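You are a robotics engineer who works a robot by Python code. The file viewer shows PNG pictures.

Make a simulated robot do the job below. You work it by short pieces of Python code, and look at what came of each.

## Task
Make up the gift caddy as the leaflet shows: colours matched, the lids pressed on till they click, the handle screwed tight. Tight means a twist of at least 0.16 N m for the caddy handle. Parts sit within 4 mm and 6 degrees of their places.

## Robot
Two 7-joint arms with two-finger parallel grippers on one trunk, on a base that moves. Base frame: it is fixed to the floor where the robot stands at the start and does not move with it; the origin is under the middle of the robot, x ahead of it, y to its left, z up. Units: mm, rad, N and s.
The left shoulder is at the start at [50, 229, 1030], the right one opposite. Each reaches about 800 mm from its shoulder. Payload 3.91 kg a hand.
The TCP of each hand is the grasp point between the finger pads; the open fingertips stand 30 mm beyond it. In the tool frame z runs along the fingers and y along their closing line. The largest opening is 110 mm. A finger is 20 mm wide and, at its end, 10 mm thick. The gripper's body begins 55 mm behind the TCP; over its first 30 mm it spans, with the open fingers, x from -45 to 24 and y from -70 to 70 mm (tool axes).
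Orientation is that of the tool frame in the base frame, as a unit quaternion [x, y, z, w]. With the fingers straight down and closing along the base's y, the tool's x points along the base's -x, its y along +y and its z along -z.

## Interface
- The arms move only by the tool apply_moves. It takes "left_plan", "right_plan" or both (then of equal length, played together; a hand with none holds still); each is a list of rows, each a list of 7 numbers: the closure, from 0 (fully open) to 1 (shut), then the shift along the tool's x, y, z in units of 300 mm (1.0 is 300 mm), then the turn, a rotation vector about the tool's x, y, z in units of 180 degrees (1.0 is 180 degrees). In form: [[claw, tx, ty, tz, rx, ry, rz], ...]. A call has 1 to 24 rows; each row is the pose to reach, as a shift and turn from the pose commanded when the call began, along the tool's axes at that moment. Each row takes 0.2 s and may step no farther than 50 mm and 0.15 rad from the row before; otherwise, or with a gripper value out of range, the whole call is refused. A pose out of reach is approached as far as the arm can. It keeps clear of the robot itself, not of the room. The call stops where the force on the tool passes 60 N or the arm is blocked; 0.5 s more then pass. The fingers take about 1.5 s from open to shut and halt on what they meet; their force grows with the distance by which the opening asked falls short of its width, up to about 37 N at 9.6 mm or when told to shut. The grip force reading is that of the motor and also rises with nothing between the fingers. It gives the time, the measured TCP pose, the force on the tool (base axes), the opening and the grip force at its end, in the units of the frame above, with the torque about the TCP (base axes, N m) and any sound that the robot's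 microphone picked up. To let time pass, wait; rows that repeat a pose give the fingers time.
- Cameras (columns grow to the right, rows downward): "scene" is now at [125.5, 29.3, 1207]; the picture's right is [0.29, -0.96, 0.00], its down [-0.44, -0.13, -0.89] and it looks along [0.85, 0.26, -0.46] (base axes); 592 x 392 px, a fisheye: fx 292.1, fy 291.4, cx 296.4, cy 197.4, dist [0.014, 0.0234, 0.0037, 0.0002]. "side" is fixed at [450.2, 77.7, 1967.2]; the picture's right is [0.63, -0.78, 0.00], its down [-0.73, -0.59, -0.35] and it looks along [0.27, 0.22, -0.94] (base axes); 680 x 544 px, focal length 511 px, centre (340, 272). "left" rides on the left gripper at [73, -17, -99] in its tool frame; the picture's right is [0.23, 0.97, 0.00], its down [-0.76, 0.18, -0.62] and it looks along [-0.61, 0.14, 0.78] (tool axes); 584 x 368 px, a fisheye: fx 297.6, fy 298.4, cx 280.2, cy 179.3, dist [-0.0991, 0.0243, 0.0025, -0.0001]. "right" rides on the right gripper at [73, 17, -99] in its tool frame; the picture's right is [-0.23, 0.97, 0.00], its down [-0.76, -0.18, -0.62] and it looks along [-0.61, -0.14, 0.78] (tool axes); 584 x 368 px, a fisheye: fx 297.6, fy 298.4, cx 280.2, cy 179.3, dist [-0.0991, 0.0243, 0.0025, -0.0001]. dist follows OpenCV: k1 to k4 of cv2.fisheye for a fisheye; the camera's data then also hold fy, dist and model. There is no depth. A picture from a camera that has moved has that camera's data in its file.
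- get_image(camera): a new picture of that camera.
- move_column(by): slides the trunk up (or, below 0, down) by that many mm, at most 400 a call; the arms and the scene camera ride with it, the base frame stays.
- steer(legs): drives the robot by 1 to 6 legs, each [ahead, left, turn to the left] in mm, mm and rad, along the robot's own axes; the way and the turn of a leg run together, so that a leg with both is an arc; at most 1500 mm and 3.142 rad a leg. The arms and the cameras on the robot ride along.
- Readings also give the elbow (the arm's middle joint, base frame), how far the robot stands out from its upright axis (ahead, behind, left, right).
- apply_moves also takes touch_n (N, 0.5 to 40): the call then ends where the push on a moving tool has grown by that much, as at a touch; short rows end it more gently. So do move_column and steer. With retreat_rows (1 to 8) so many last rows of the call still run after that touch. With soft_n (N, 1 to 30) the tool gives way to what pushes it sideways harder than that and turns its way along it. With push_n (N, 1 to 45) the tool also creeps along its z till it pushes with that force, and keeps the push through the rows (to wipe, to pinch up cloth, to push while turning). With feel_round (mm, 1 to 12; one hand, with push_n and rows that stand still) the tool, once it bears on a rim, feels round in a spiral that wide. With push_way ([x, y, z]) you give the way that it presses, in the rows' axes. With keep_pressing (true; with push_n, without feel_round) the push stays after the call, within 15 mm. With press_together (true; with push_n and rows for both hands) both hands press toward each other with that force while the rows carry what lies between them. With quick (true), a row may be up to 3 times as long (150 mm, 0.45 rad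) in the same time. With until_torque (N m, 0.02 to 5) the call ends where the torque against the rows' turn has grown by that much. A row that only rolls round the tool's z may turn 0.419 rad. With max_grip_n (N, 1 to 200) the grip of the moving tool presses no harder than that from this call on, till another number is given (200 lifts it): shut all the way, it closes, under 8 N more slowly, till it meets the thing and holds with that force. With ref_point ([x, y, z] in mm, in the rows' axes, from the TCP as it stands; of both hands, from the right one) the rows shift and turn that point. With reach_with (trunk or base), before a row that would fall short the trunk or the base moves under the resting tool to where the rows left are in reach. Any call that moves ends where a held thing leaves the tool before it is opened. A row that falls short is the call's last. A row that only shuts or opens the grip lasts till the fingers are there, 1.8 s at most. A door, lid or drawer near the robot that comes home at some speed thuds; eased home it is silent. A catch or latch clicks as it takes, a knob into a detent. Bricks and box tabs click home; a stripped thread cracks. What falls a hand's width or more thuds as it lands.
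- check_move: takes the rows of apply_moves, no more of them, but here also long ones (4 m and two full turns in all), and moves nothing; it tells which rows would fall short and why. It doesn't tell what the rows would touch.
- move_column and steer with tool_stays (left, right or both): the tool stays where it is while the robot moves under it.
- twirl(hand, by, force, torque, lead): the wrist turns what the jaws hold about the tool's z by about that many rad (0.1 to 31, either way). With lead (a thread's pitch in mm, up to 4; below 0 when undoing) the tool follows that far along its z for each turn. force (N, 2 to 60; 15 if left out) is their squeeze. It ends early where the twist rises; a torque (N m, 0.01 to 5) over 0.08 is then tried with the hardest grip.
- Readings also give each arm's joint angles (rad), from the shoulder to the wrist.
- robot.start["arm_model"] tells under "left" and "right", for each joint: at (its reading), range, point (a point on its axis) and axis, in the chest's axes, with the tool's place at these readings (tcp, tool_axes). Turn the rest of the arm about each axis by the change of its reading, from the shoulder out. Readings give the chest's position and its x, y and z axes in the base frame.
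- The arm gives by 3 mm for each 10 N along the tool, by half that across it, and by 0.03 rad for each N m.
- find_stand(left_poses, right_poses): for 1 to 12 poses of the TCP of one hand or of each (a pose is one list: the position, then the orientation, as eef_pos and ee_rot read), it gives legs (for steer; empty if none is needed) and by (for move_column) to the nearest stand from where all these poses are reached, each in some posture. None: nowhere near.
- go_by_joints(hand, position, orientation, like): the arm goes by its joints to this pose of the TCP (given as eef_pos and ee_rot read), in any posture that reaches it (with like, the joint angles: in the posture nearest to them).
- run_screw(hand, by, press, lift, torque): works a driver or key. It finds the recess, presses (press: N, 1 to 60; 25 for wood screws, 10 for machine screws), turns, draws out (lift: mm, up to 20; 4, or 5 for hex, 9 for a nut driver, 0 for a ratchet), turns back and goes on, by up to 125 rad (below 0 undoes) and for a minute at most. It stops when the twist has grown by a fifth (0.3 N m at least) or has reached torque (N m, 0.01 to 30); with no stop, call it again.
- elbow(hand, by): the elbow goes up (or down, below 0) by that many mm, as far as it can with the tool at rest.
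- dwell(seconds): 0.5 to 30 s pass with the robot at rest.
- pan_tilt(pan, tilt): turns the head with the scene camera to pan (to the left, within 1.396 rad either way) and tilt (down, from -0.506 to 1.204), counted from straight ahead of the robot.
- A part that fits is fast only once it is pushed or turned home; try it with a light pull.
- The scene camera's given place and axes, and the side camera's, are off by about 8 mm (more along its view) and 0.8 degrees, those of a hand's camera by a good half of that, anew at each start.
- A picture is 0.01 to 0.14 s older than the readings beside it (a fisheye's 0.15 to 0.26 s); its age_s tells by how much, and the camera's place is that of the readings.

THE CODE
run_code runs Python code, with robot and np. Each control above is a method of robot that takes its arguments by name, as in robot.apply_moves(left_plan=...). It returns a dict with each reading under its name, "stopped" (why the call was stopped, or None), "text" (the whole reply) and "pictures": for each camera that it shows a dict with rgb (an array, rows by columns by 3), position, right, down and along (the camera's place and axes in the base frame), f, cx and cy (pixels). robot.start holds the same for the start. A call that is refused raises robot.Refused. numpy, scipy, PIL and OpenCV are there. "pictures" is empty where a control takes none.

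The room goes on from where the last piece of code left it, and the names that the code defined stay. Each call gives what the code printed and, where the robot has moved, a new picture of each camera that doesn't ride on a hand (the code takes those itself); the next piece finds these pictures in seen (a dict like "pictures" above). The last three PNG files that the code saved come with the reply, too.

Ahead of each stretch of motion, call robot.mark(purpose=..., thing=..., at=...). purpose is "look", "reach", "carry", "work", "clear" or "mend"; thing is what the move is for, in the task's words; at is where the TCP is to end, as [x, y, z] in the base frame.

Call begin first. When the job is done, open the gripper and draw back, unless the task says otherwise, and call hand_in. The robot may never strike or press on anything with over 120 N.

Request:
begin()

```text
The code runs in /workdir/runs/start0.
time_s: 0.0
left_eef_pos: [389.6, 428.2, 1050.4]
left_ee_rot: [-0.001, 1.0, 0.0, 0.0]
left_contact_force: [0.2, 0.2, 0.0]
left_wrist_torque: [0.0, -0.01, -0.03]
left_width: 109.9
left_finger_force: 0.0
left_joint angles: [2.358, 1.255, -1.862, 1.639, 1.85, -2.011, 0.412]
left_elbow: [136.8, 517.5, 1107.4]
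right_eef_pos: [416.5, -11.8, 1034.1]
right_ee_rot: [0.0, 1.0, 0.0, 0.0]
right_contact_force: [0.5, -0.3, 0.0]
right_wrist_torque: [-0.02, -0.01, 0.02]
right_width: 110.1
right_finger_force: 0.0
right_joint angles: [1.97, 0.258, -1.456, 1.525, -1.187, 1.792, -1.808]
right_elbow: [326.8, -288.0, 1150.6]
trunk travel left (down, up): [-250.0, 253.0]
robot x, y, heading: [-3.0, 3.1, -0.002]
stands out: [461.0, 295.0, 578.0, 349.0]
chest position: [0.1, 0.1, 1030.9]
chest axes: [[1.0, 0.0, 0.0], [0.0, 1.0, 0.0], [0.0, 0.0, 1.0]]
head pan, tilt: [0.295, 0.48]
at 0 s; pictures: scene, side
```

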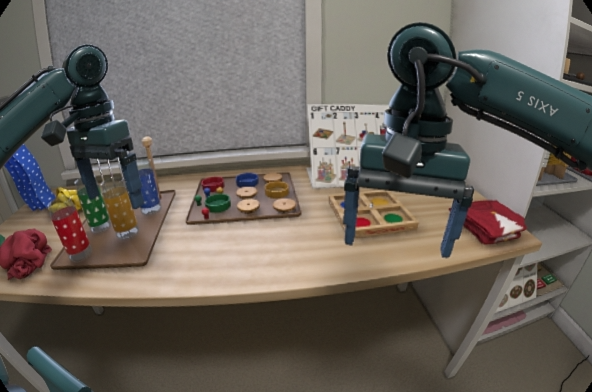

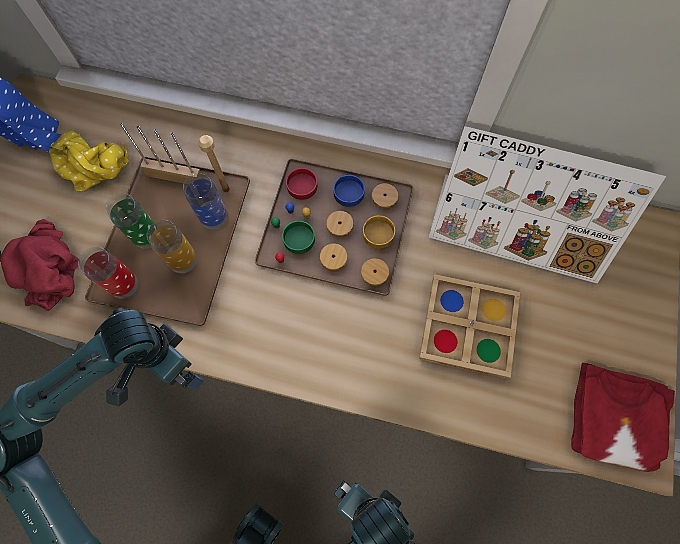

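```python
import numpy as np, cv2
from PIL import Image
print(robot.start.keys())
print({k:v for k,v in robot.start.items() if k not in('pictures','text')})
P=robot.start['pictures']
for k,p in P.items(): print(k,{a:b for a,b in p.items() if a!='rgb'})
def save(p,name,box=None,s=1):
    im=Image.fromarray(np.asarray(p['rgb'] if isinstance(p,dict) else p))
    if box: im=im.crop(box)
    im=im.resize((int(im.width*s),int(im.height*s)),Image.LANCZOS)
    im.save(name)
save(P['side'],'a.png',(420,110,680,300),5)
save(P['side'],'b.png',(60,110,420,340),4)
r=robot.get_image(camera='right'); print(r.keys())
pr=r['pictures']['right']
pl=robot.get_image(camera='left')['pictures']['left']
save(np.vstack([pl['rgb'],pr['rgb']]),'c.png',None,2)
```

```text
dict_keys(['stopped', 'text', 'time_s', 'left_eef_pos', 'left_ee_rot', 'left_contact_force', 'left_wrist_torque', 'left_width', 'left_finger_force', 'left_joint angles', 'left_elbow', 'right_eef_pos', 'right_ee_rot', 'right_contact_force', 'right_wrist_torque', 'right_width', 'right_finger_force', 'right_joint angles', 'right_elbow', 'trunk travel left (down, up)', 'robot x, y, heading', 'stands out', 'chest position', 'chest axes', 'head pan, tilt', 'pictures', 'arm_model'])
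{'stopped': None, 'time_s': 0.0, 'left_eef_pos': [389.6, 428.2, 1050.4], 'left_ee_rot': [-0.001, 1.0, 0.0, 0.0], 'left_contact_force': [0.2, 0.2, 0.0], 'left_wrist_torque': [0.0, -0.01, -0.03], 'left_width': 109.9, 'left_finger_force': 0.0, 'left_joint angles': [2.358, 1.255, -1.862, 1.639, 1.85, -2.011, 0.412], 'left_elbow': [136.8, 517.5, 1107.4], 'right_eef_pos': [416.5, -11.8, 1034.1], 'right_ee_rot': [0.0, 1.0, 0.0, 0.0], 'right_contact_force': [0.5, -0.3, 0.0], 'right_wrist_torque': [-0.02, -0.01, 0.02], 'right_width': 110.1, 'right_finger_force': 0.0, 'right_joint angles': [1.97, 0.258, -1.456, 1.525, -1.187, 1.792, -1.808], 'right_elbow': [326.8, -288.0, 1150.6], 'trunk travel left (down, up)': [-250.0, 253.0], 'robot x, y, heading': [-3.0, 3.1, -0.002], 'stands out': [461.0, 295.0, 578.0, 349.0], 'chest position': [0.1, 0.1, 1030.9], 'chest axes': [[1.0, 0.0, 0.0], [0.0, 1.0, 0.0], [0.0, 0.0, 1.0]], 'head pan, tilt': [0.295, 0.48], 'arm_model': {'left': {'at': [2.35777, 1.25507, -1.86296, 1.63904, 1.85022, -2.0101, 0.4112], 'range': [[-1.15192, 2.96706], [-0.40143, 2.56563], [-2.56563, 2.56563], [0.03491, 2.51327], [-2.86234, 2.86234], [-2.00713, 2.00713], [-3.00197, 3.00197]], 'point': [[50.0, 164.6, 0.0], [50.0, 229.0, 0.0], [70.4, 317.4, 20.5], [134.9, 517.7, 77.0], [220.1, 501.6, 122.8], [389.3, 427.8, 209.6], [389.3, 427.8, 154.6]], 'axis': [[0.0, -1.0, 0.0], [-0.7082, 0.0, 0.706], [-0.2192, -0.9506, -0.2199], [0.4849, 0.0895, -0.87], [-0.8297, 0.3615, -0.4253], [-0.3995, -0.9167, 0.0001], [0.0, 0.0001, 1.0]], 'slides': [False, False, False, False, False, False, False], 'tcp': [389.3, 427.8, 19.6], 'tool_axes': [[-1.0, -0.0002, 0.0], [-0.0002, 1.0, -0.0001], [0.0, -0.0001, -1.0]]}, 'right': {'at': [1.9696, 0.25866, -1.4563, 1.52612, -1.18613, 1.79298, -1.80816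], 'range': [[-1.15192, 2.96706], [-0.40143, 2.56563], [-2.56563, 2.56563], [0.03491, 2.51327], [-2.86234, 2.86234], [-2.00713, 2.00713], [-3.00197, 3.00197]], 'point': [[50.0, -164.6, 0.0], [50.0, -229.0, 0.0], [132.9, -252.8, 34.9], [330.0, -289.1, 120.5], [369.6, -204.0, 149.0], [416.4, -10.6, 193.9], [416.4, -10.6, 138.9]], 'axis': [[0.0, -1.0, 0.0], [0.3884, 0.0, -0.9215], [0.8909, -0.2557, 0.3755], [-0.4127, -0.1104, 0.9041], [0.2293, 0.9481, 0.2204], [-0.972, 0.2351, 0.0001], [-0.0001, 0.0, -1.0]], 'slides': [False, False, False, False, False, False, False], 'tcp': [416.4, -10.6, 3.9], 'tool_axes': [[-1.0, 0.0, 0.0001], [0.0, 1.0, 0.0], [-0.0001, 0.0, -1.0]]}}}
scene {'position': array([ 125.5,   29.3, 1207. ]), 'right': array([ 0.291 , -0.9567,  0.    ]), 'down': array([-0.4424, -0.1346, -0.8867]), 'along': array([ 0.8483,  0.2581, -0.4624]), 'f': 292.1, 'cx': 296.4, 'cy': 197.4, 'fy': 291.4, 'dist': array([0.014 , 0.0234, 0.0037, 0.0002]), 'model': 'fisheye', 'age_s': 0.239}
right {'position': array([ 342.8,    5.7, 1131.8]), 'right': array([2.273e-01, 9.738e-01, 7.000e-04]), 'down': array([ 0.7617, -0.1783,  0.623 ]), 'along': array([ 0.6068, -0.141 , -0.7823]), 'f': 297.6, 'cx': 280.2, 'cy': 179.3, 'fy': 298.4, 'dist': array([-0.0991,  0.0243,  0.0025, -0.0001]), 'model': 'fisheye', 'age_s': 0.221}
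left {'position': array([ 317.5,  411.4, 1148.7]), 'right': array([-0.2277,  0.9737,  0.0017]), 'down': array([0.7621, 0.1771, 0.6227]), 'along': array([ 0.6061,  0.1432, -0.7824]), 'f': 297.6, 'cx': 280.2, 'cy': 179.3, 'fy': 298.4, 'dist': array([-0.0991,  0.0243,  0.0025, -0.0001]), 'model': 'fisheye', 'age_s': 0.155}
side {'position': array([ 450.2,   77.7, 1967.2]), 'right': array([ 0.6312, -0.7756,  0.    ]), 'down': array([-0.7277, -0.5922, -0.3461]), 'along': array([ 0.2684,  0.2184, -0.9382]), 'f': 510.8, 'cx': 340.0, 'cy': 272.0, 'age_s': 0.067}
dict_keys(['stopped', 'text', 'taken', 'pictures'])
at 0 s; pictures: a.png, b.png, c.png
```

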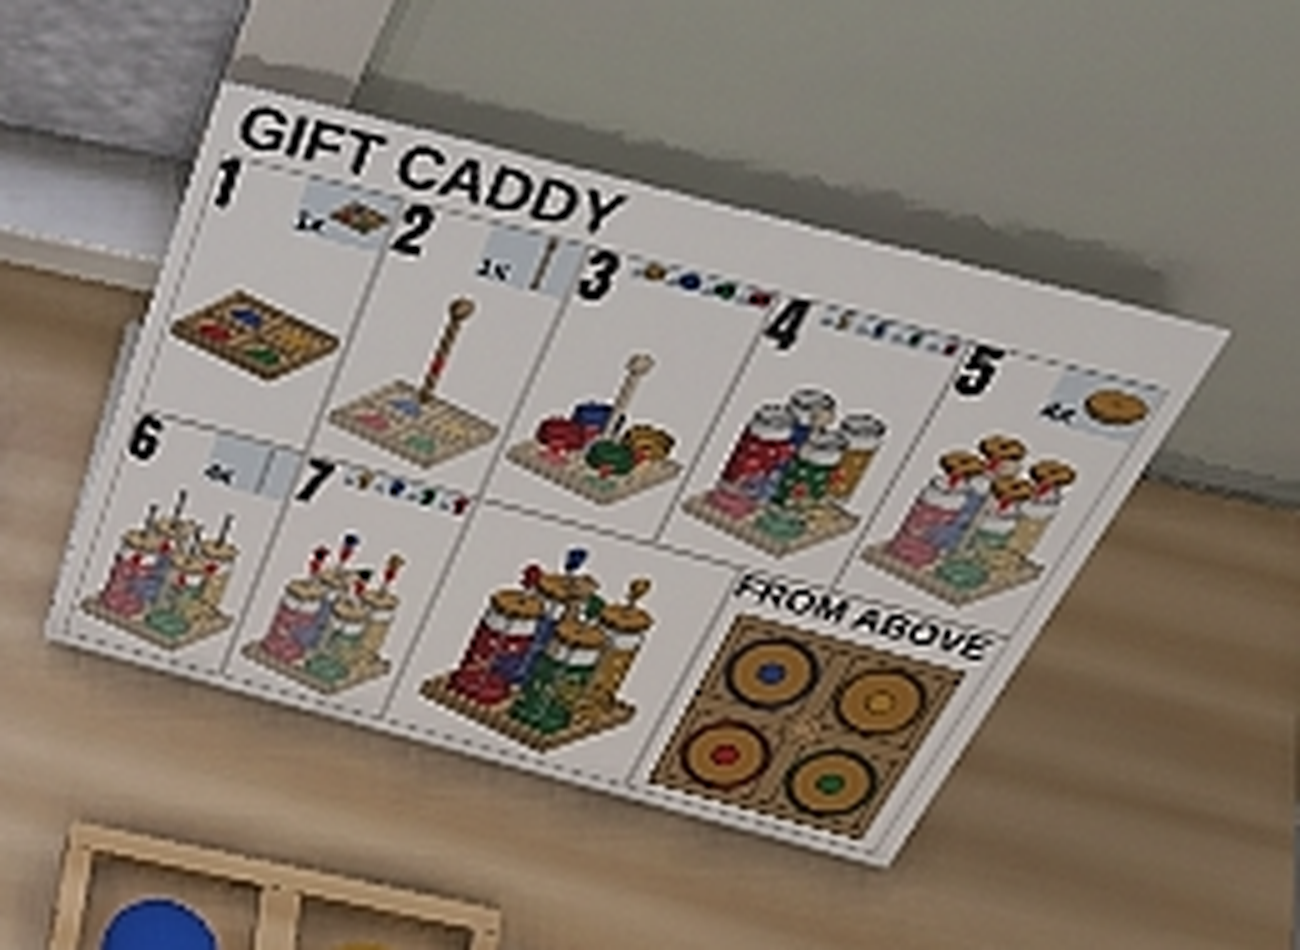

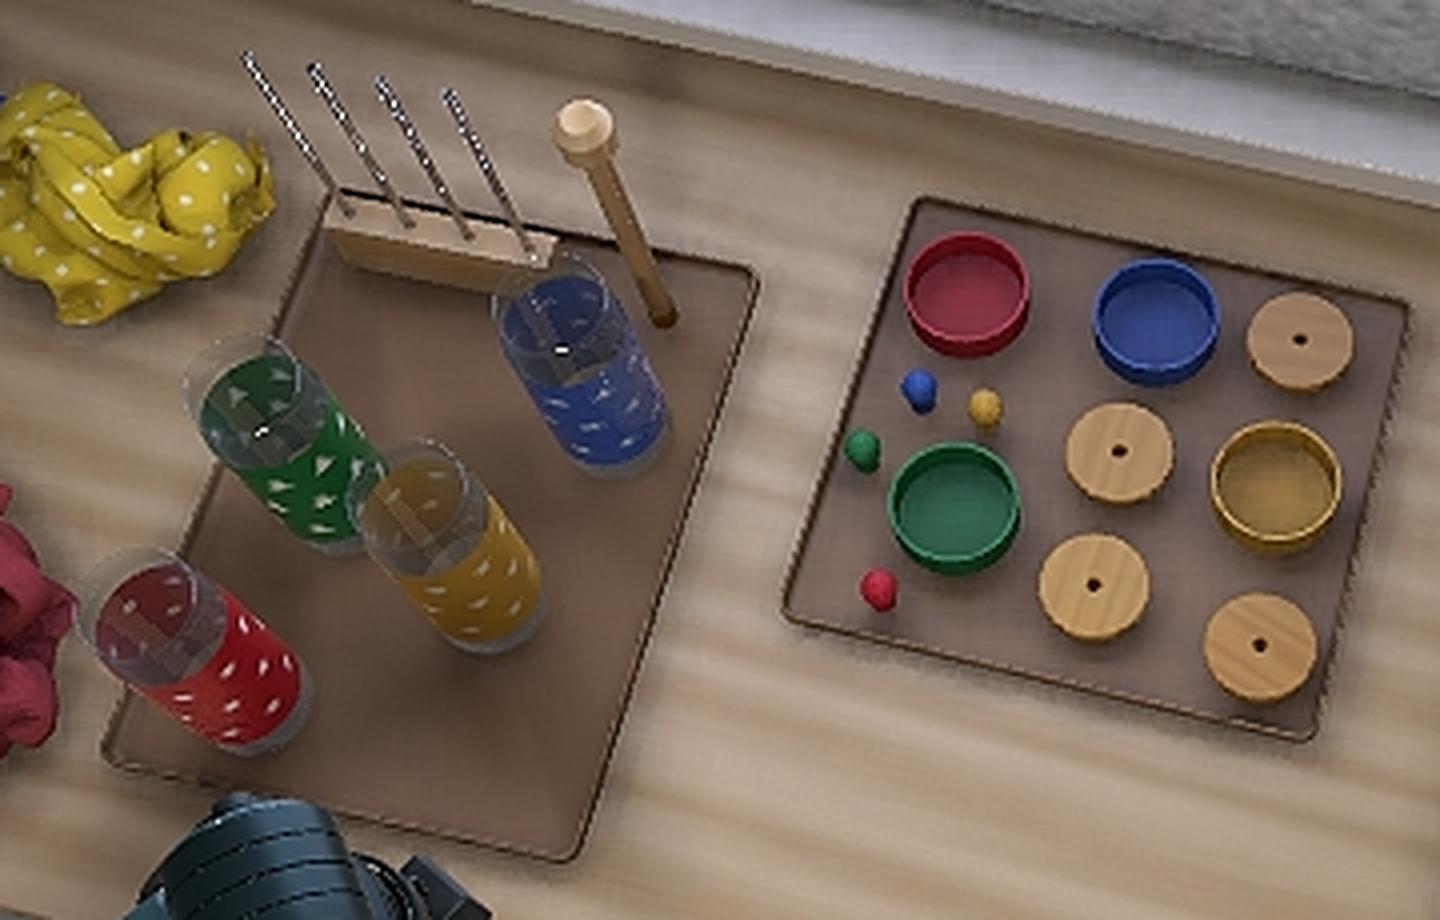

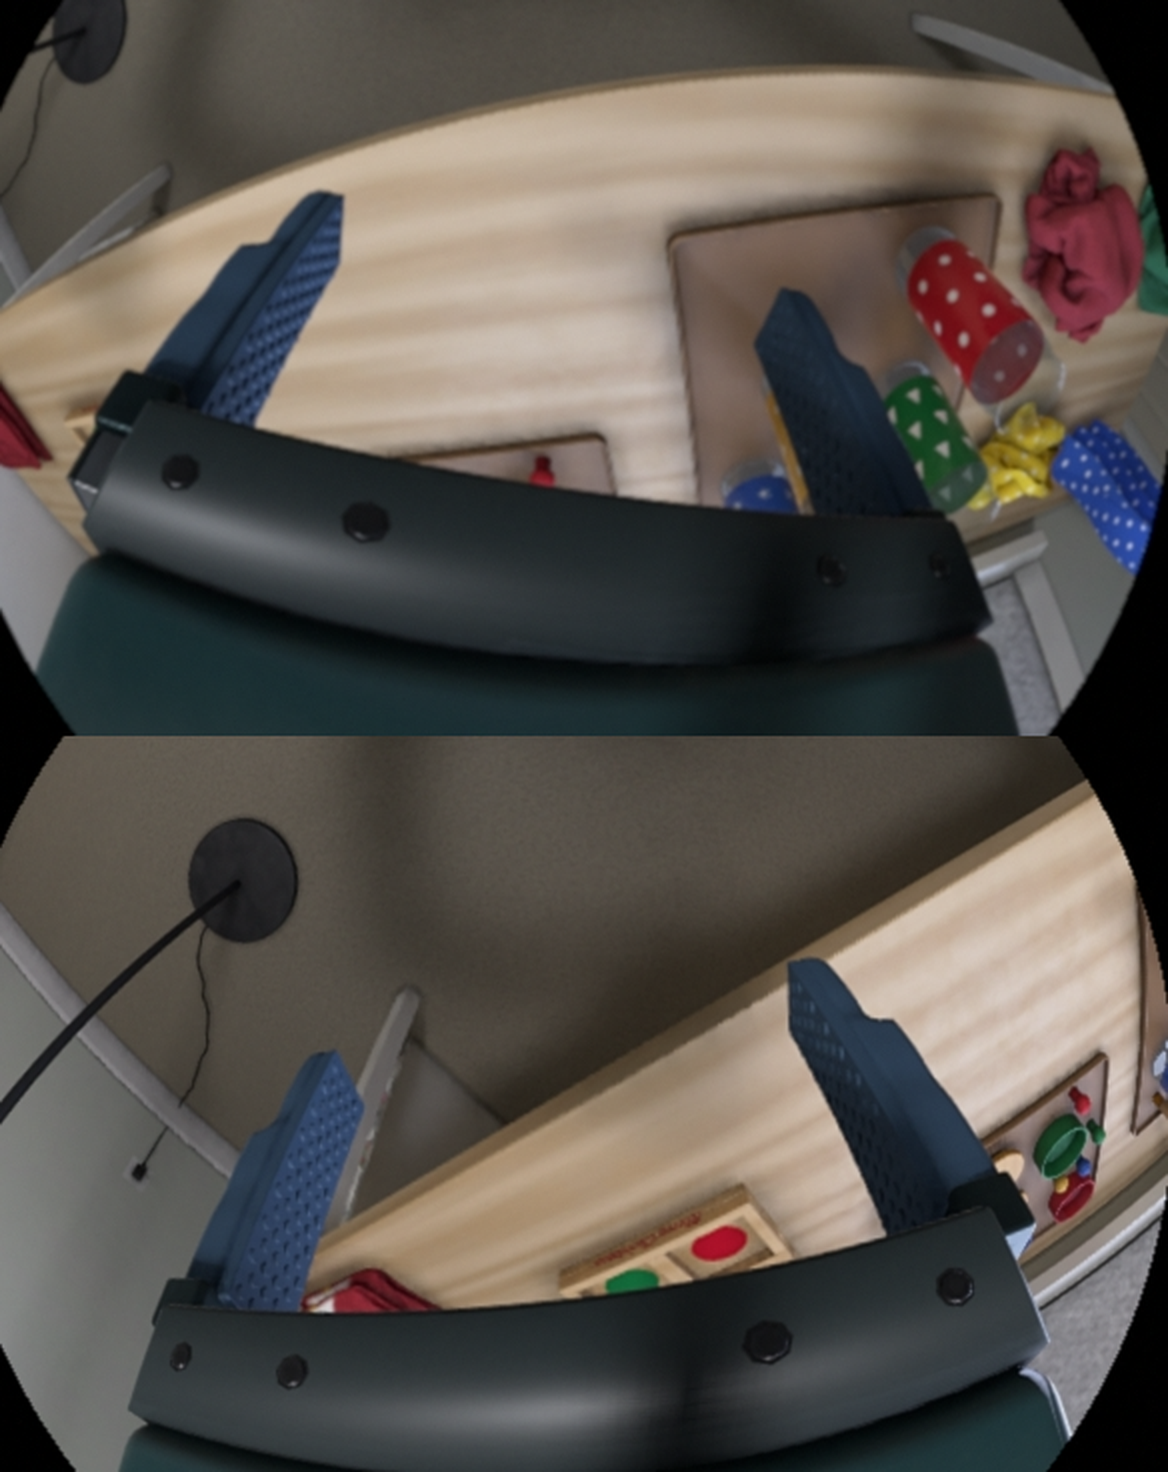

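```python
lib = r'''
import numpy as np, cv2
from PIL import Image, ImageDraw
from scipy.spatial.transform import Rotation as Rot
from scipy.optimize import least_squares
def camR(p): 
    R=np.array([p['right'],p['down'],p['along']],float)
    u,s,vt=np.linalg.svd(R); return u@vt
def proj(p,X):
    X=np.atleast_2d(np.asarray(X,float)); c=(X-p['position'])@camR(p).T
    if p.get('model')=='fisheye':
        r=np.hypot(c[:,0],c[:,1]); th=np.arctan2(r,c[:,2]); k=p['dist']
        td=th*(1+k[0]*th**2+k[1]*th**4+k[2]*th**6+k[3]*th**8); s=td/np.maximum(r,1e-9)
        return np.c_[p['cx']+p['f']*c[:,0]*s,p['cy']+p['fy']*c[:,1]*s]
    return np.c_[p['cx']+p['f']*c[:,0]/c[:,2],p['cy']+p['f']*c[:,1]/c[:,2]]
def ray(p,uv):
    uv=np.atleast_2d(np.asarray(uv,float))
    x=(uv[:,0]-p['cx'])/p['f']; y=(uv[:,1]-p['cy'])/p.get('fy',p['f'])
    if p.get('model')=='fisheye':
        td=np.hypot(x,y); th=td.copy(); k=p['dist']
        for i in range(20):
            f=th*(1+k[0]*th**2+k[1]*th**4+k[2]*th**6+k[3]*th**8)-td
            th=th-f/(1+3*k[0]*th**2+5*k[1]*th**4+7*k[2]*th**6+9*k[3]*th**8)
        s=np.sin(th)/np.maximum(td,1e-9); d=np.c_[x*s,y*s,np.cos(th)]
    else:
        d=np.c_[x,y,np.ones_like(x)]; d/=np.linalg.norm(d,axis=1)[:,None]
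    return d@camR(p)
def onz(p,uv,z):
    d=ray(p,uv); t=(z-p['position'][2])/d[:,2]; return np.squeeze(p['position']+d*t[:,None])
def tri(obs):
    A=np.zeros((3,3)); b=np.zeros(3)
    for p,uv in obs:
        d=ray(p,uv)[0]; M=np.eye(3)-np.outer(d,d); A+=M; b+=M@p['position']
    X=np.linalg.solve(A,b)
    return X,[float(np.linalg.norm(proj(p,X)[0]-uv)) for p,uv in obs]
def zoom(p,name,box=None,s=3,grid=True,pts=None,curves=None,gam=1.0):
    a=np.asarray(p['rgb']).astype(np.float32)
    if gam!=1: a=255*(a/255)**gam
    if box is None: box=(0,0,a.shape[1],a.shape[0])
    x0,y0,x1,y1=[int(v) for v in box]
    M=np.array([[s,0,(0.5-x0)*s-0.5],[0,s,(0.5-y0)*s-0.5]],float)
    b=cv2.warpAffine(a,M,(int((x1-x0)*s),int((y1-y0)*s)),flags=cv2.INTER_CUBIC)
    im=Image.fromarray(np.clip(b,0,255).astype(np.uint8)); d=ImageDraw.Draw(im)
    T=lambda u,v:((u-x0+.5)*s-.5,(v-y0+.5)*s-.5)
    if grid:
        st=10 if s>=4 else 20
        for u in range((x0//st+1)*st,x1,st):
            x,_=T(u,0); d.line([x,0,x,8],fill=(255,255,0)); d.text((x+2,6),str(u),fill=(255,255,0))
        for v in range((y0//st+1)*st,y1,st):
            _,y=T(0,v); d.line([0,y,8,y],fill=(255,255,0)); d.text((9,y-5),str(v),fill=(255,255,0))
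    if pts is not None:
        for u,v in np.atleast_2d(pts):
            x,y=T(u,v); d.line([x-4,y,x+4,y],fill=(0,255,255)); d.line([x,y-4,x,y+4],fill=(0,255,255))
    if curves is not None:
        for c in curves:
            for u,v in c:
                x,y=T(u,v); d.point([x,y],fill=(0,255,255)); d.point([x+1,y],fill=(0,255,255))
    if name: im.save(name)
    return im
def circ(c,r,n=90):
    t=np.linspace(0,2*np.pi,n,endpoint=False); return np.c_[c[0]+r*np.cos(t),c[1]+r*np.sin(t),np.full(n,c[2])]
def ortho(p,z,x0,x1,y0,y1,s=2):
    # picture up = +x, picture left = +y
    xs=np.arange(x1,x0,-1/s); ys=np.arange(y1,y0,-1/s)
    XX,YY=np.meshgrid(xs,ys,indexing='ij')
    uv=proj(p,np.c_[XX.ravel(),YY.ravel(),np.full(XX.size,z)]).astype(np.float32).reshape(len(xs),len(ys),2)
    return cv2.remap(np.asarray(p['rgb']).astype(np.uint8),uv[...,0],uv[...,1],cv2.INTER_CUBIC)
'''
open('lib.py','w').write(lib); exec(lib)
def shot(cam,n=4):
    ps=[robot.get_image(camera=cam)['pictures'][cam] for i in range(n)]
    p=dict(ps[-1]); p['rgb']=np.mean([q['rgb'].astype(np.float32) for q in ps],0)
    for k in('position','right','down','along'): p[k]=np.array(p[k],float)
    return p
S0=shot('side',8); C0=shot('scene',8); L0=shot('left'); R0=shot('right')
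zoom(C0,'a.png',(170,90,440,250),5)
zoom(C0,'b.png',(30,110,220,280),6)
zoom(S0,'c.png',(400,255,540,395),8)
```

```text
at 0 s; pictures: a.png, b.png, c.png
```

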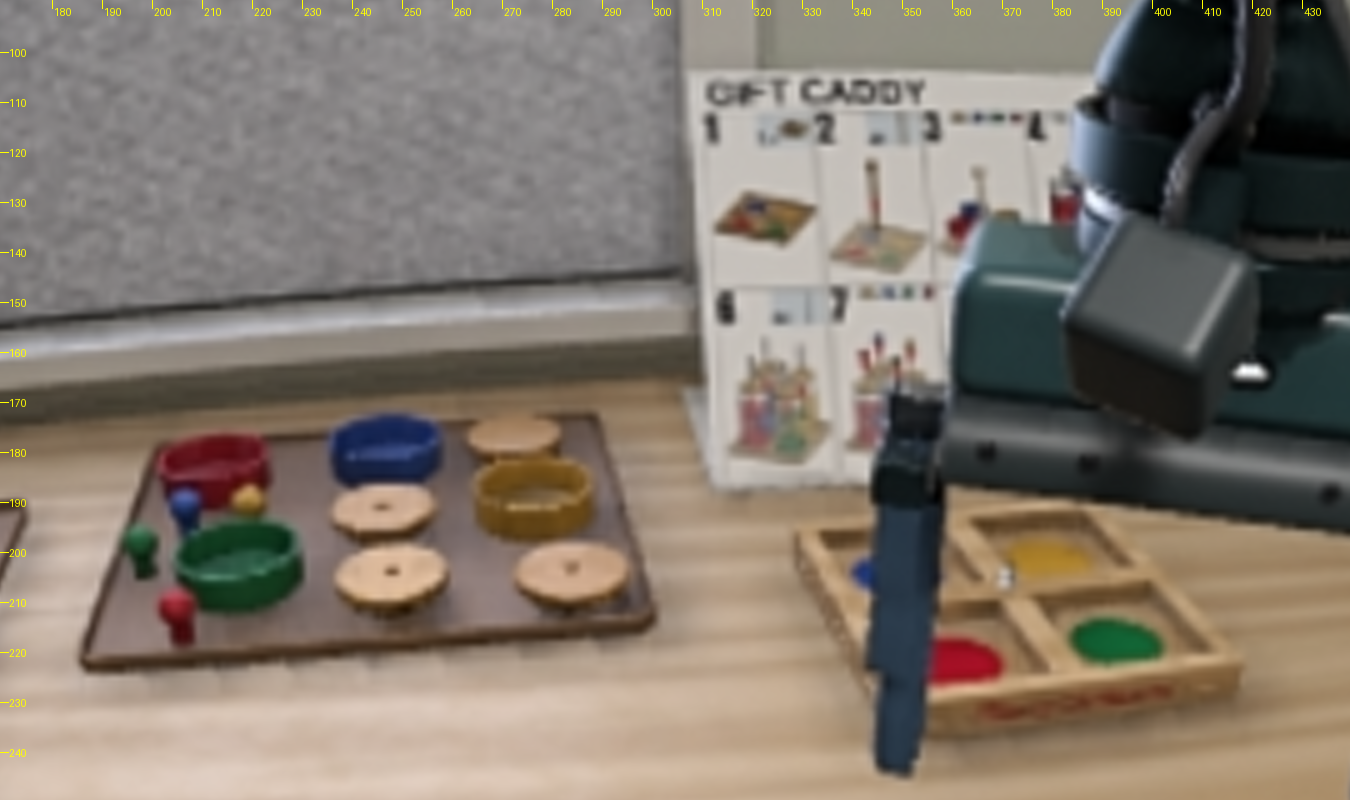

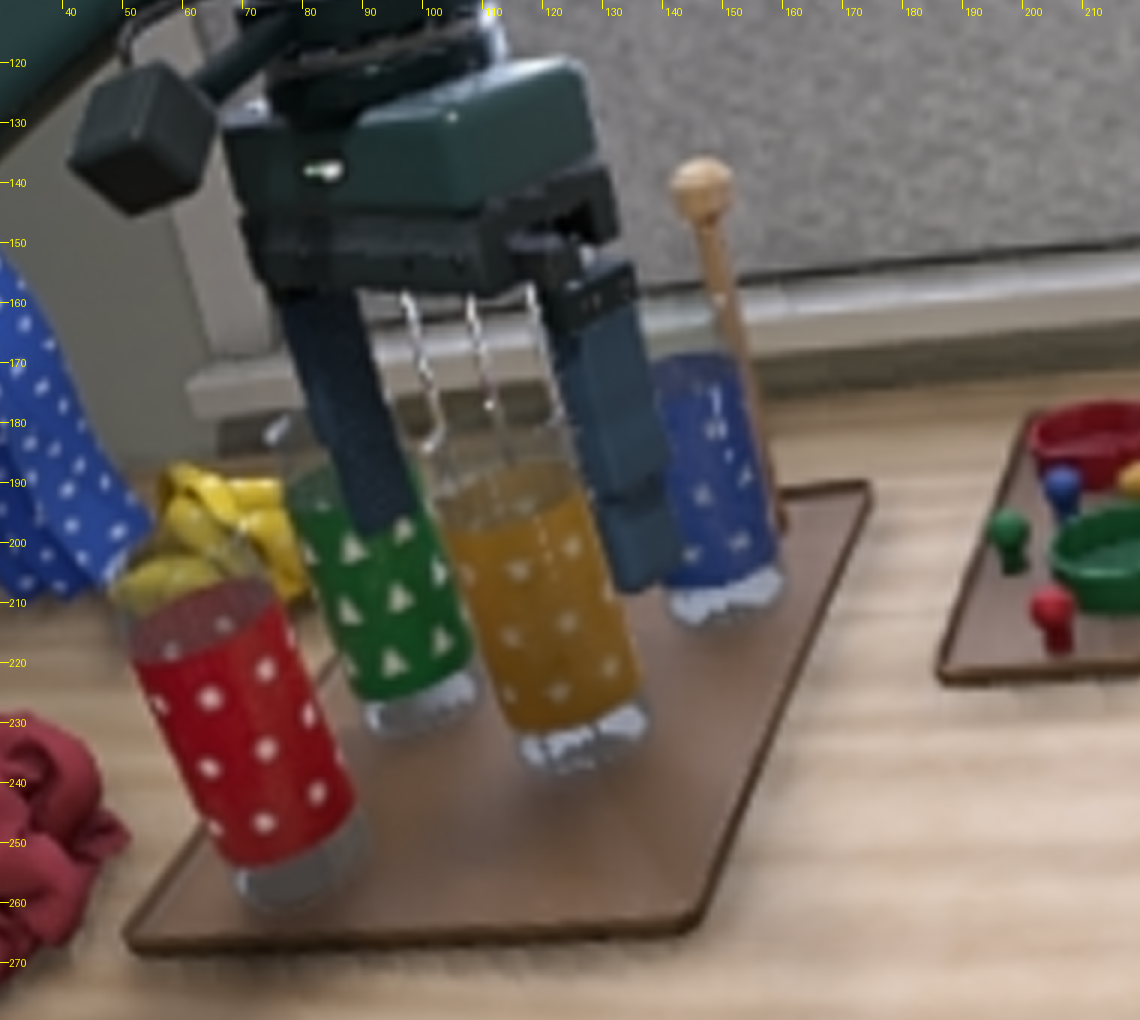

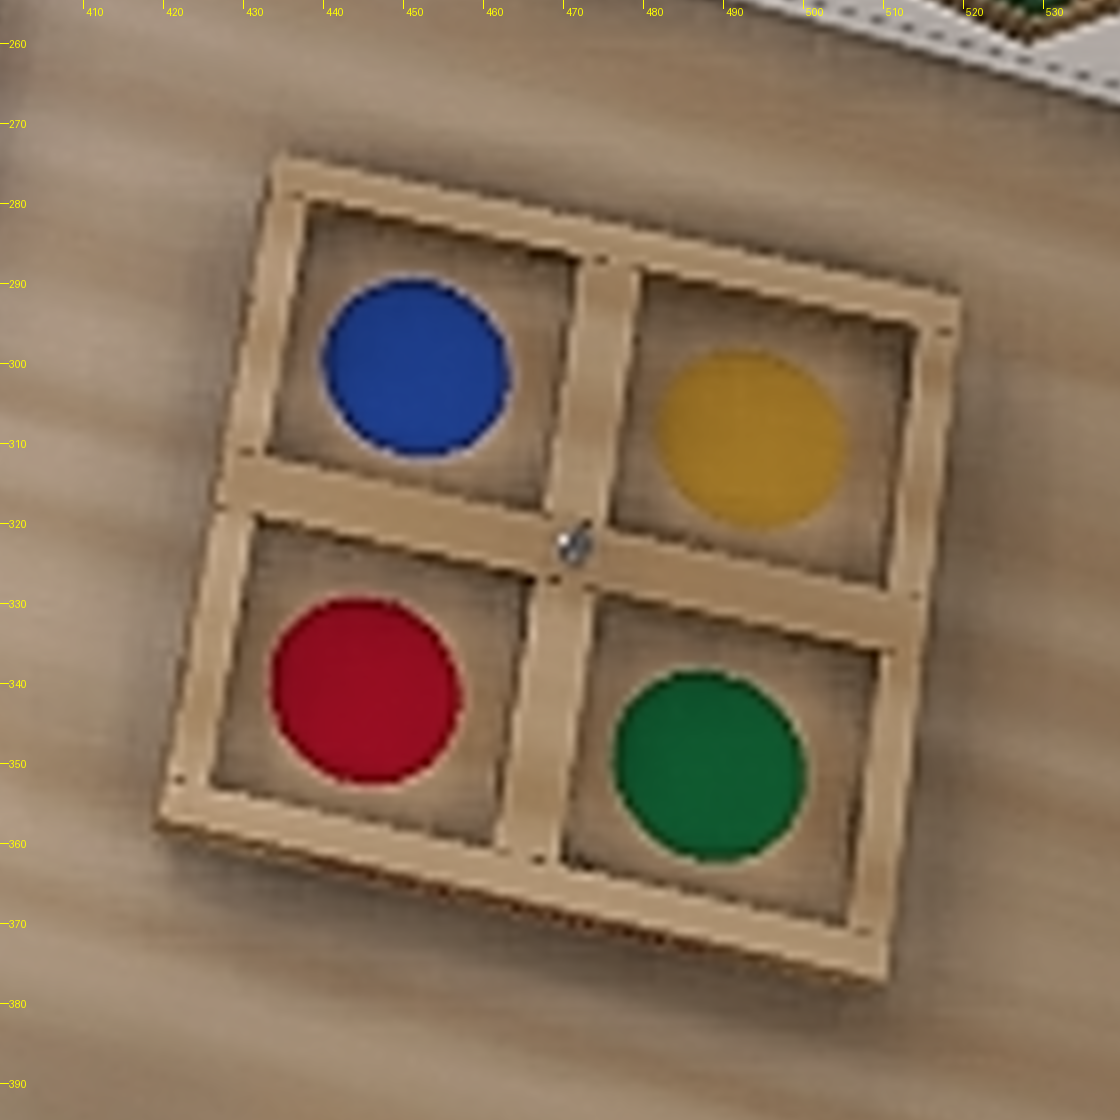

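```python
zoom(S0,'a.png',(245,150,425,305),7)
zoom(S0,'b.png',(70,110,260,335),6)
pts={
'green dot':[(S0,(488.2,350.2)),(C0,(392.7,217.5))],
'yellow dot':[(S0,(493.5,309.5)),(C0,(378.7,201))],
'stud':[(S0,(471.3,322.5)),(C0,(370.5,204.5))],
'lid a':[(S0,(333.0,255.8)),(C0,(247.7,203.7))],
'lid b':[(S0,(374.5,271)),(C0,(283.7,203))],
'lid c':[(S0,(339.3,222.3)),(C0,(245.7,191))],
'red top':[(S0,(279.3,257)),(C0,(204.7,211))],
'green top':[(S0,(275.3,222)),(C0,(197.3,197.7))],
'knob':[(S0,(206,142.5)),(C0,(146.5,141))],
'tray corner':[(S0,(203,324)),(C0,(145,264))],
'tray corner2':[(S0,(85.5,299)),(C0,(51,267))],
}
for k,o in pts.items():
    X,e=tri(o); print(k,X.round(1),np.round(e,2))
```

```text
green dot [854.7 -35.7 788.6] [1.02 0.79]
yellow dot [945.2   9.  788.3] [1.05 0.77]
stud [877.8  32.8 807.8] [0.97 0.75]
lid a [810.  391.4 789.3] [0.51 0.42]
lid b [842.1 287.1 791.6] [0.13 0.11]
lid c [892.5 438.3 786.1] [0.53 0.41]
red top [722.6 490.  794.9] [0.91 0.76]
green top [788.1 561.2 794.7] [0.98 0.77]
knob [787.8 741.5 974.9] [1.88 1.24]
tray corner [483.5 524.6 771.1] [1.64 1.53]
tray corner2 [351.2 791.5 767.7] [3.75 2.94]
at 0 s; pictures: a.png, b.png
```

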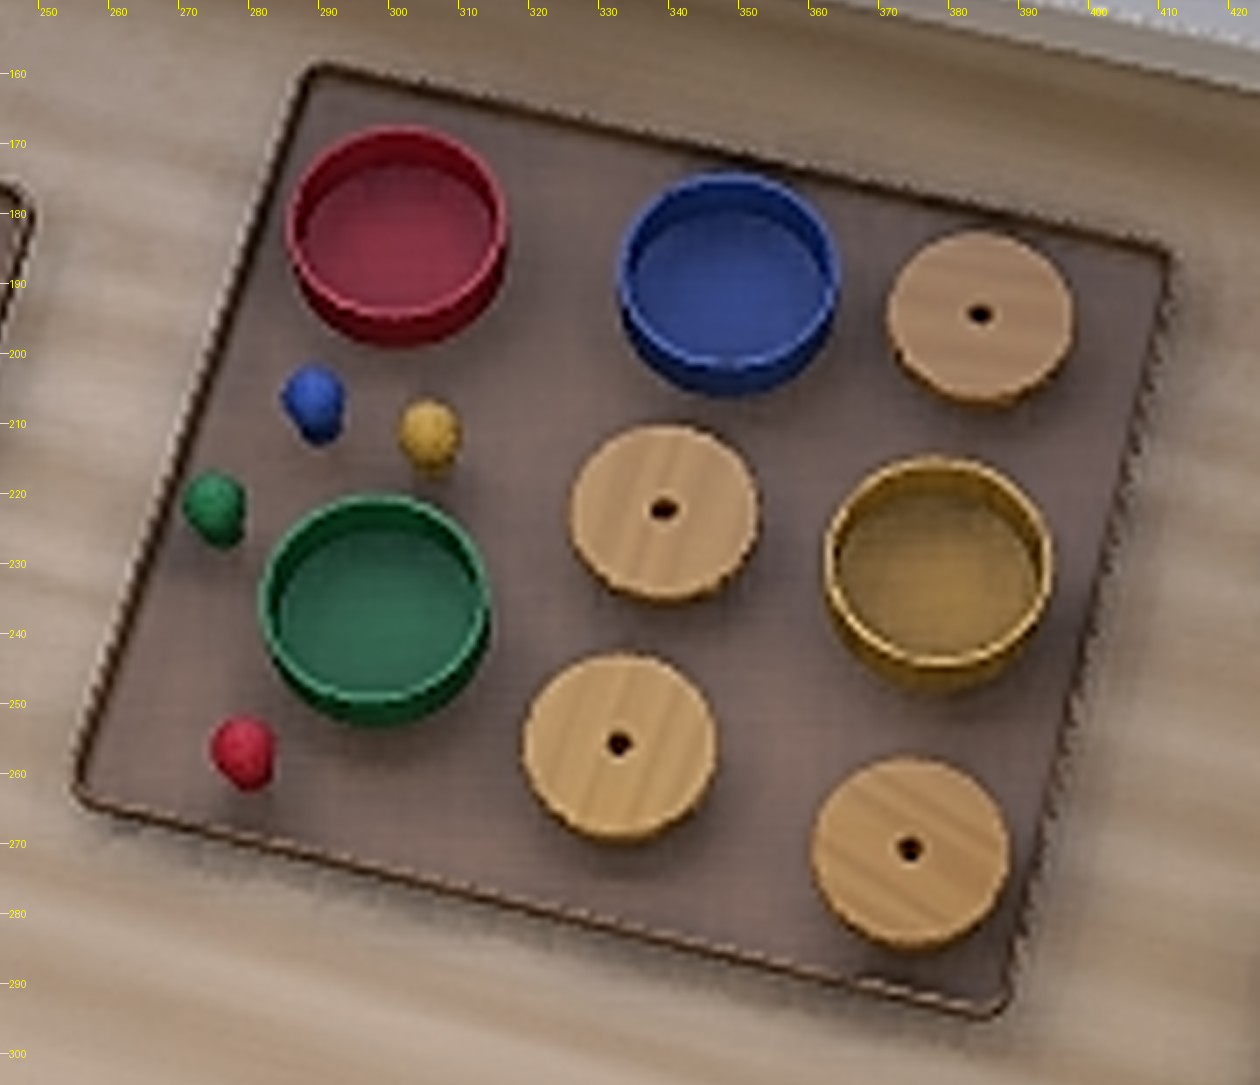

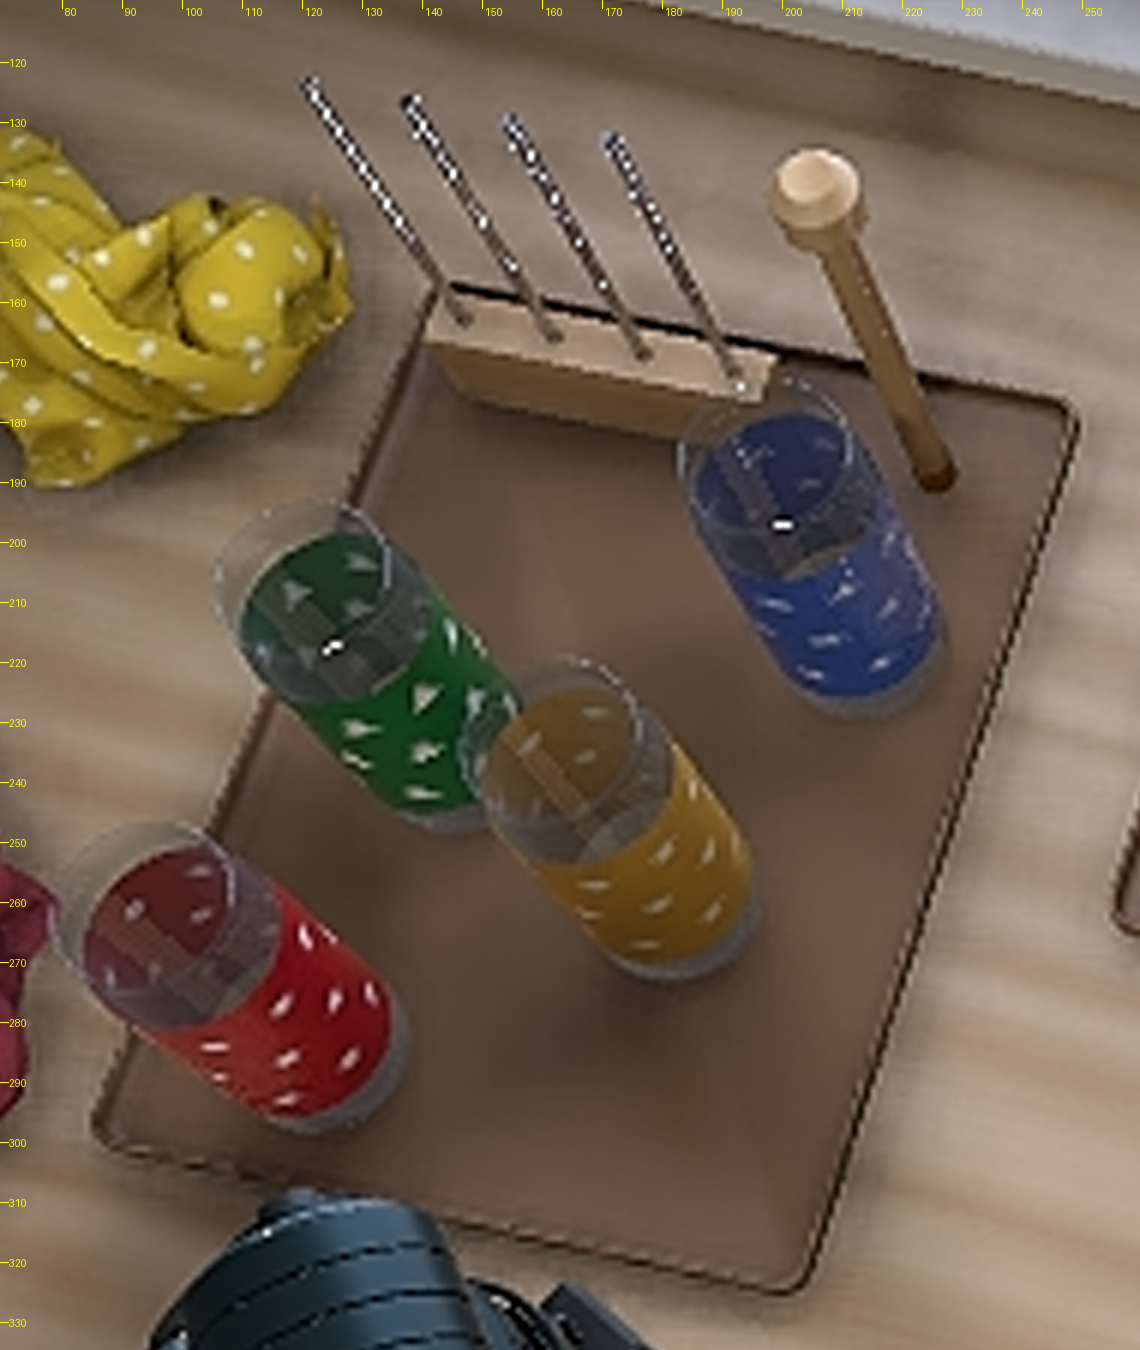

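```python
TH=np.radians(26.3); U=np.array([np.cos(TH),np.sin(TH),0]); V=np.array([-np.sin(TH),np.cos(TH),0]); Z=np.array([0,0,1.])
def W(u,v,z): return u*U+v*V+z*Z
def T(X): X=np.asarray(X,float); return np.stack([X@U,X@V,X@Z],-1)
def orthoT(p,z,u0,u1,v0,v1,s=1,name=None,step=100):
    us=np.arange(u1,u0,-1/s); vs=np.arange(v1,v0,-1/s)
    A,B=np.meshgrid(us,vs,indexing='ij')
    X=A.ravel()[:,None]*U+B.ravel()[:,None]*V+z*Z
    uv=proj(p,X).astype(np.float32).reshape(len(us),len(vs),2)
    a=cv2.remap(np.clip(p['rgb'],0,255).astype(np.uint8),uv[...,0],uv[...,1],cv2.INTER_CUBIC)
    im=Image.fromarray(a); d=ImageDraw.Draw(im)
    for u in range(int(np.ceil(u0/step))*step,int(u1),step):
        y=(u1-u)*s; d.line([0,y,12,y],fill=(255,255,0)); d.text((14,y-5),str(u),fill=(255,255,0))
        for v in range(int(np.ceil(v0/step))*step,int(v1),step):
            x=(v1-v)*s; d.line([x-2,y,x+2,y],fill=(0,255,255)); d.line([x,y-2,x,y+2],fill=(0,255,255))
    for v in range(int(np.ceil(v0/step))*step,int(v1),step):
        x=(v1-v)*s; d.line([x,0,x,12],fill=(255,255,0)); d.text((x+2,12),str(v),fill=(255,255,0))
    if name: im.save(name)
    return im
orthoT(S0,772,200,1300,-850,850,0.9,'a.png')
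src=np.float32([[464.5,126],[666,176],[597.5,283],[429,237]]); dst=np.float32([[0,0],[1400,0],[1400,900],[0,900]])
H=cv2.getPerspectiveTransform(src,dst)
Image.fromarray(cv2.warpPerspective(S0['rgb'].astype(np.uint8),H,(1400,900),flags=cv2.INTER_LANCZOS4)).save('b.png')
zoom(S0,'c.png',(0,300,680,544),2,gam=0.55)
```

```text
at 0 s; pictures: a.png, b.png, c.png
```

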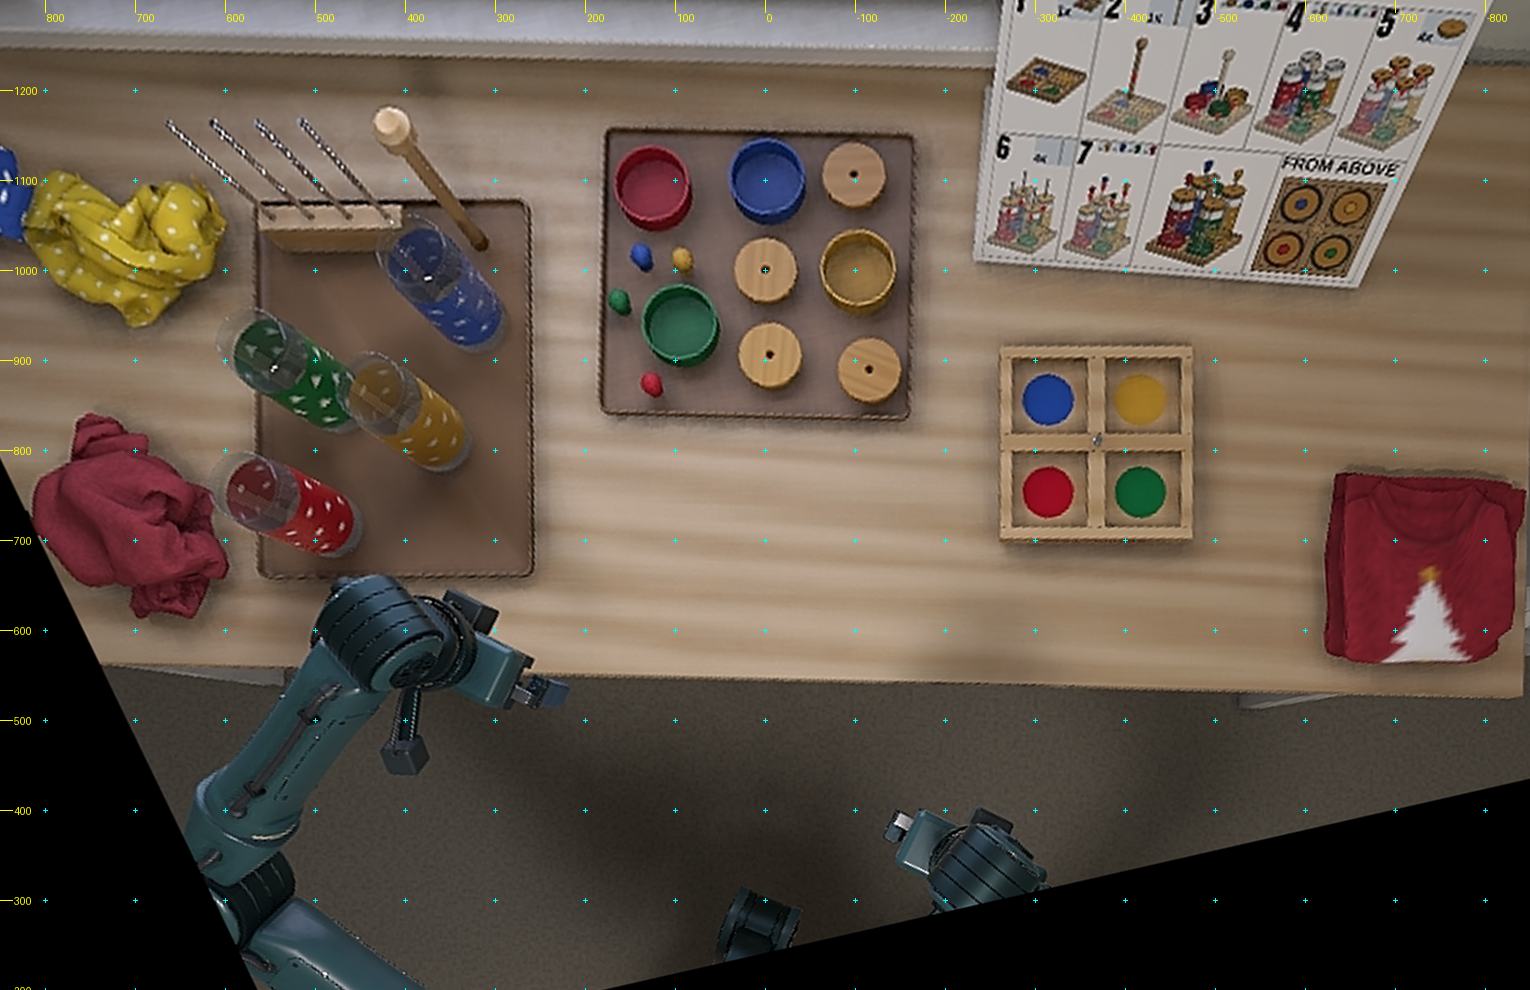

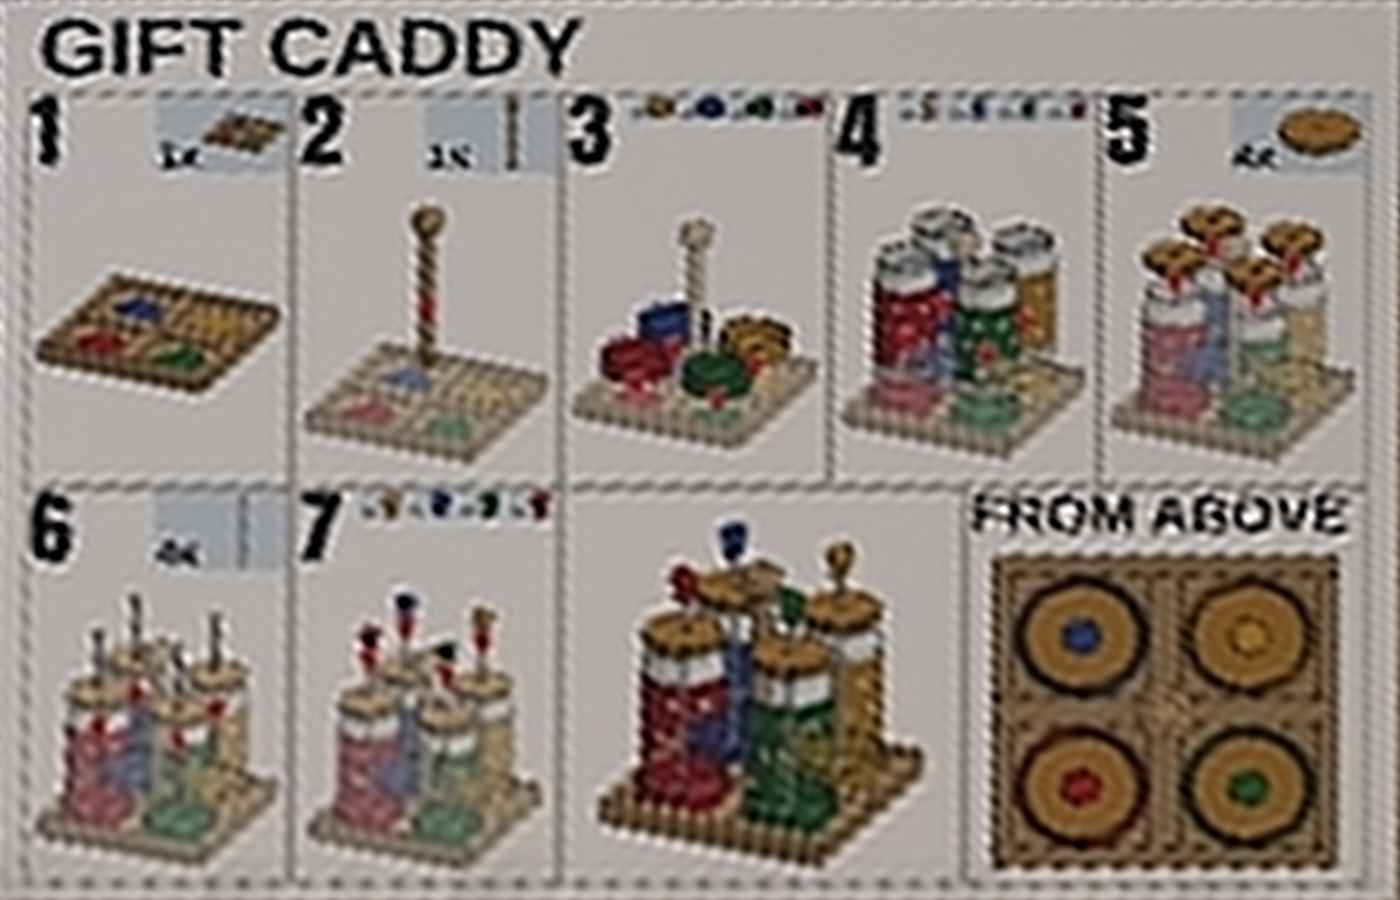

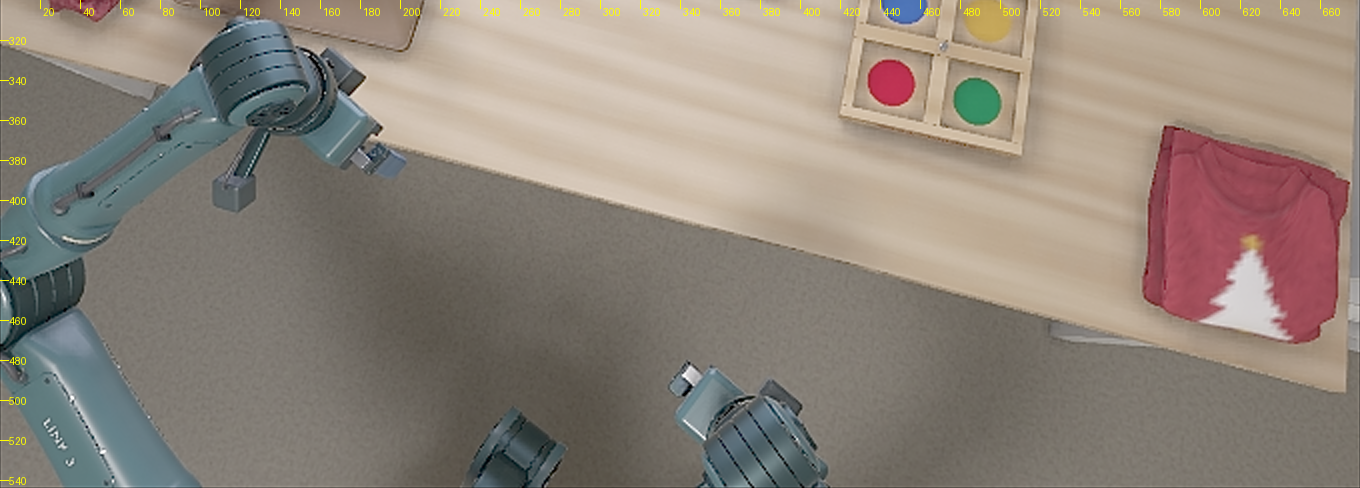

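```python
robot.mark(purpose='look',thing='floor in front of the table',at=[389.6,428.2,1050.4])
r=robot.pan_tilt(pan=0.3,tilt=1.1); print(r['text'])
C1=shot('scene',4); zoom(C1,'a.png',None,2.5,gam=0.6)
print({a:b for a,b in C1.items() if a!='rgb'})
print(T(onz(S0,[(525,467),(88,345)],20)))
```

```text
time_s: 1.4
left_eef_pos: [389.6, 428.2, 1050.4]
left_ee_rot: [-0.001, 1.0, 0.0, 0.0]
left_contact_force: [-0.4, 0.2, 0.5]
left_wrist_torque: [0.05, 0.02, 0.06]
left_width: 109.9
left_finger_force: 0.0
left_joint angles: [2.358, 1.255, -1.862, 1.639, 1.85, -2.011, 0.412]
left_elbow: [136.8, 517.5, 1107.4]
right_eef_pos: [416.5, -11.8, 1034.1]
right_ee_rot: [0.0, 1.0, 0.0, 0.0]
right_contact_force: [-0.9, -0.5, -0.2]
right_wrist_torque: [0.0, -0.01, 0.0]
right_width: 110.1
right_finger_force: 0.1
right_joint angles: [1.97, 0.258, -1.456, 1.525, -1.187, 1.792, -1.808]
right_elbow: [326.8, -288.0, 1150.6]
trunk travel left (down, up): [-250.0, 253.0]
robot x, y, heading: [-3.0, 3.1, -0.002]
stands out: [461.0, 295.0, 578.0, 349.0]
chest position: [0.1, 0.1, 1030.9]
chest axes: [[1.0, 0.0, 0.0], [0.0, 1.0, 0.0], [0.0, 0.0, 1.0]]
head pan, tilt: [0.298, 1.098]
{'position': array([  94.3,   20. , 1153.2]), 'right': array([ 0.2942, -0.9557,  0.    ]), 'down': array([-0.8508, -0.2619, -0.4555]), 'along': array([ 0.4354,  0.134 , -0.8902]), 'f': 292.1, 'cx': 296.4, 'cy': 197.4, 'fy': 291.4, 'dist': array([0.014 , 0.0234, 0.0037, 0.0002]), 'model': 'fisheye', 'age_s': 0.254}
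[[ 562.97997949 -777.14558042   20.        ]
 [ 629.37923278  911.35087407   20.        ]]
at 1 s; pictures: scene, side, a.png
```

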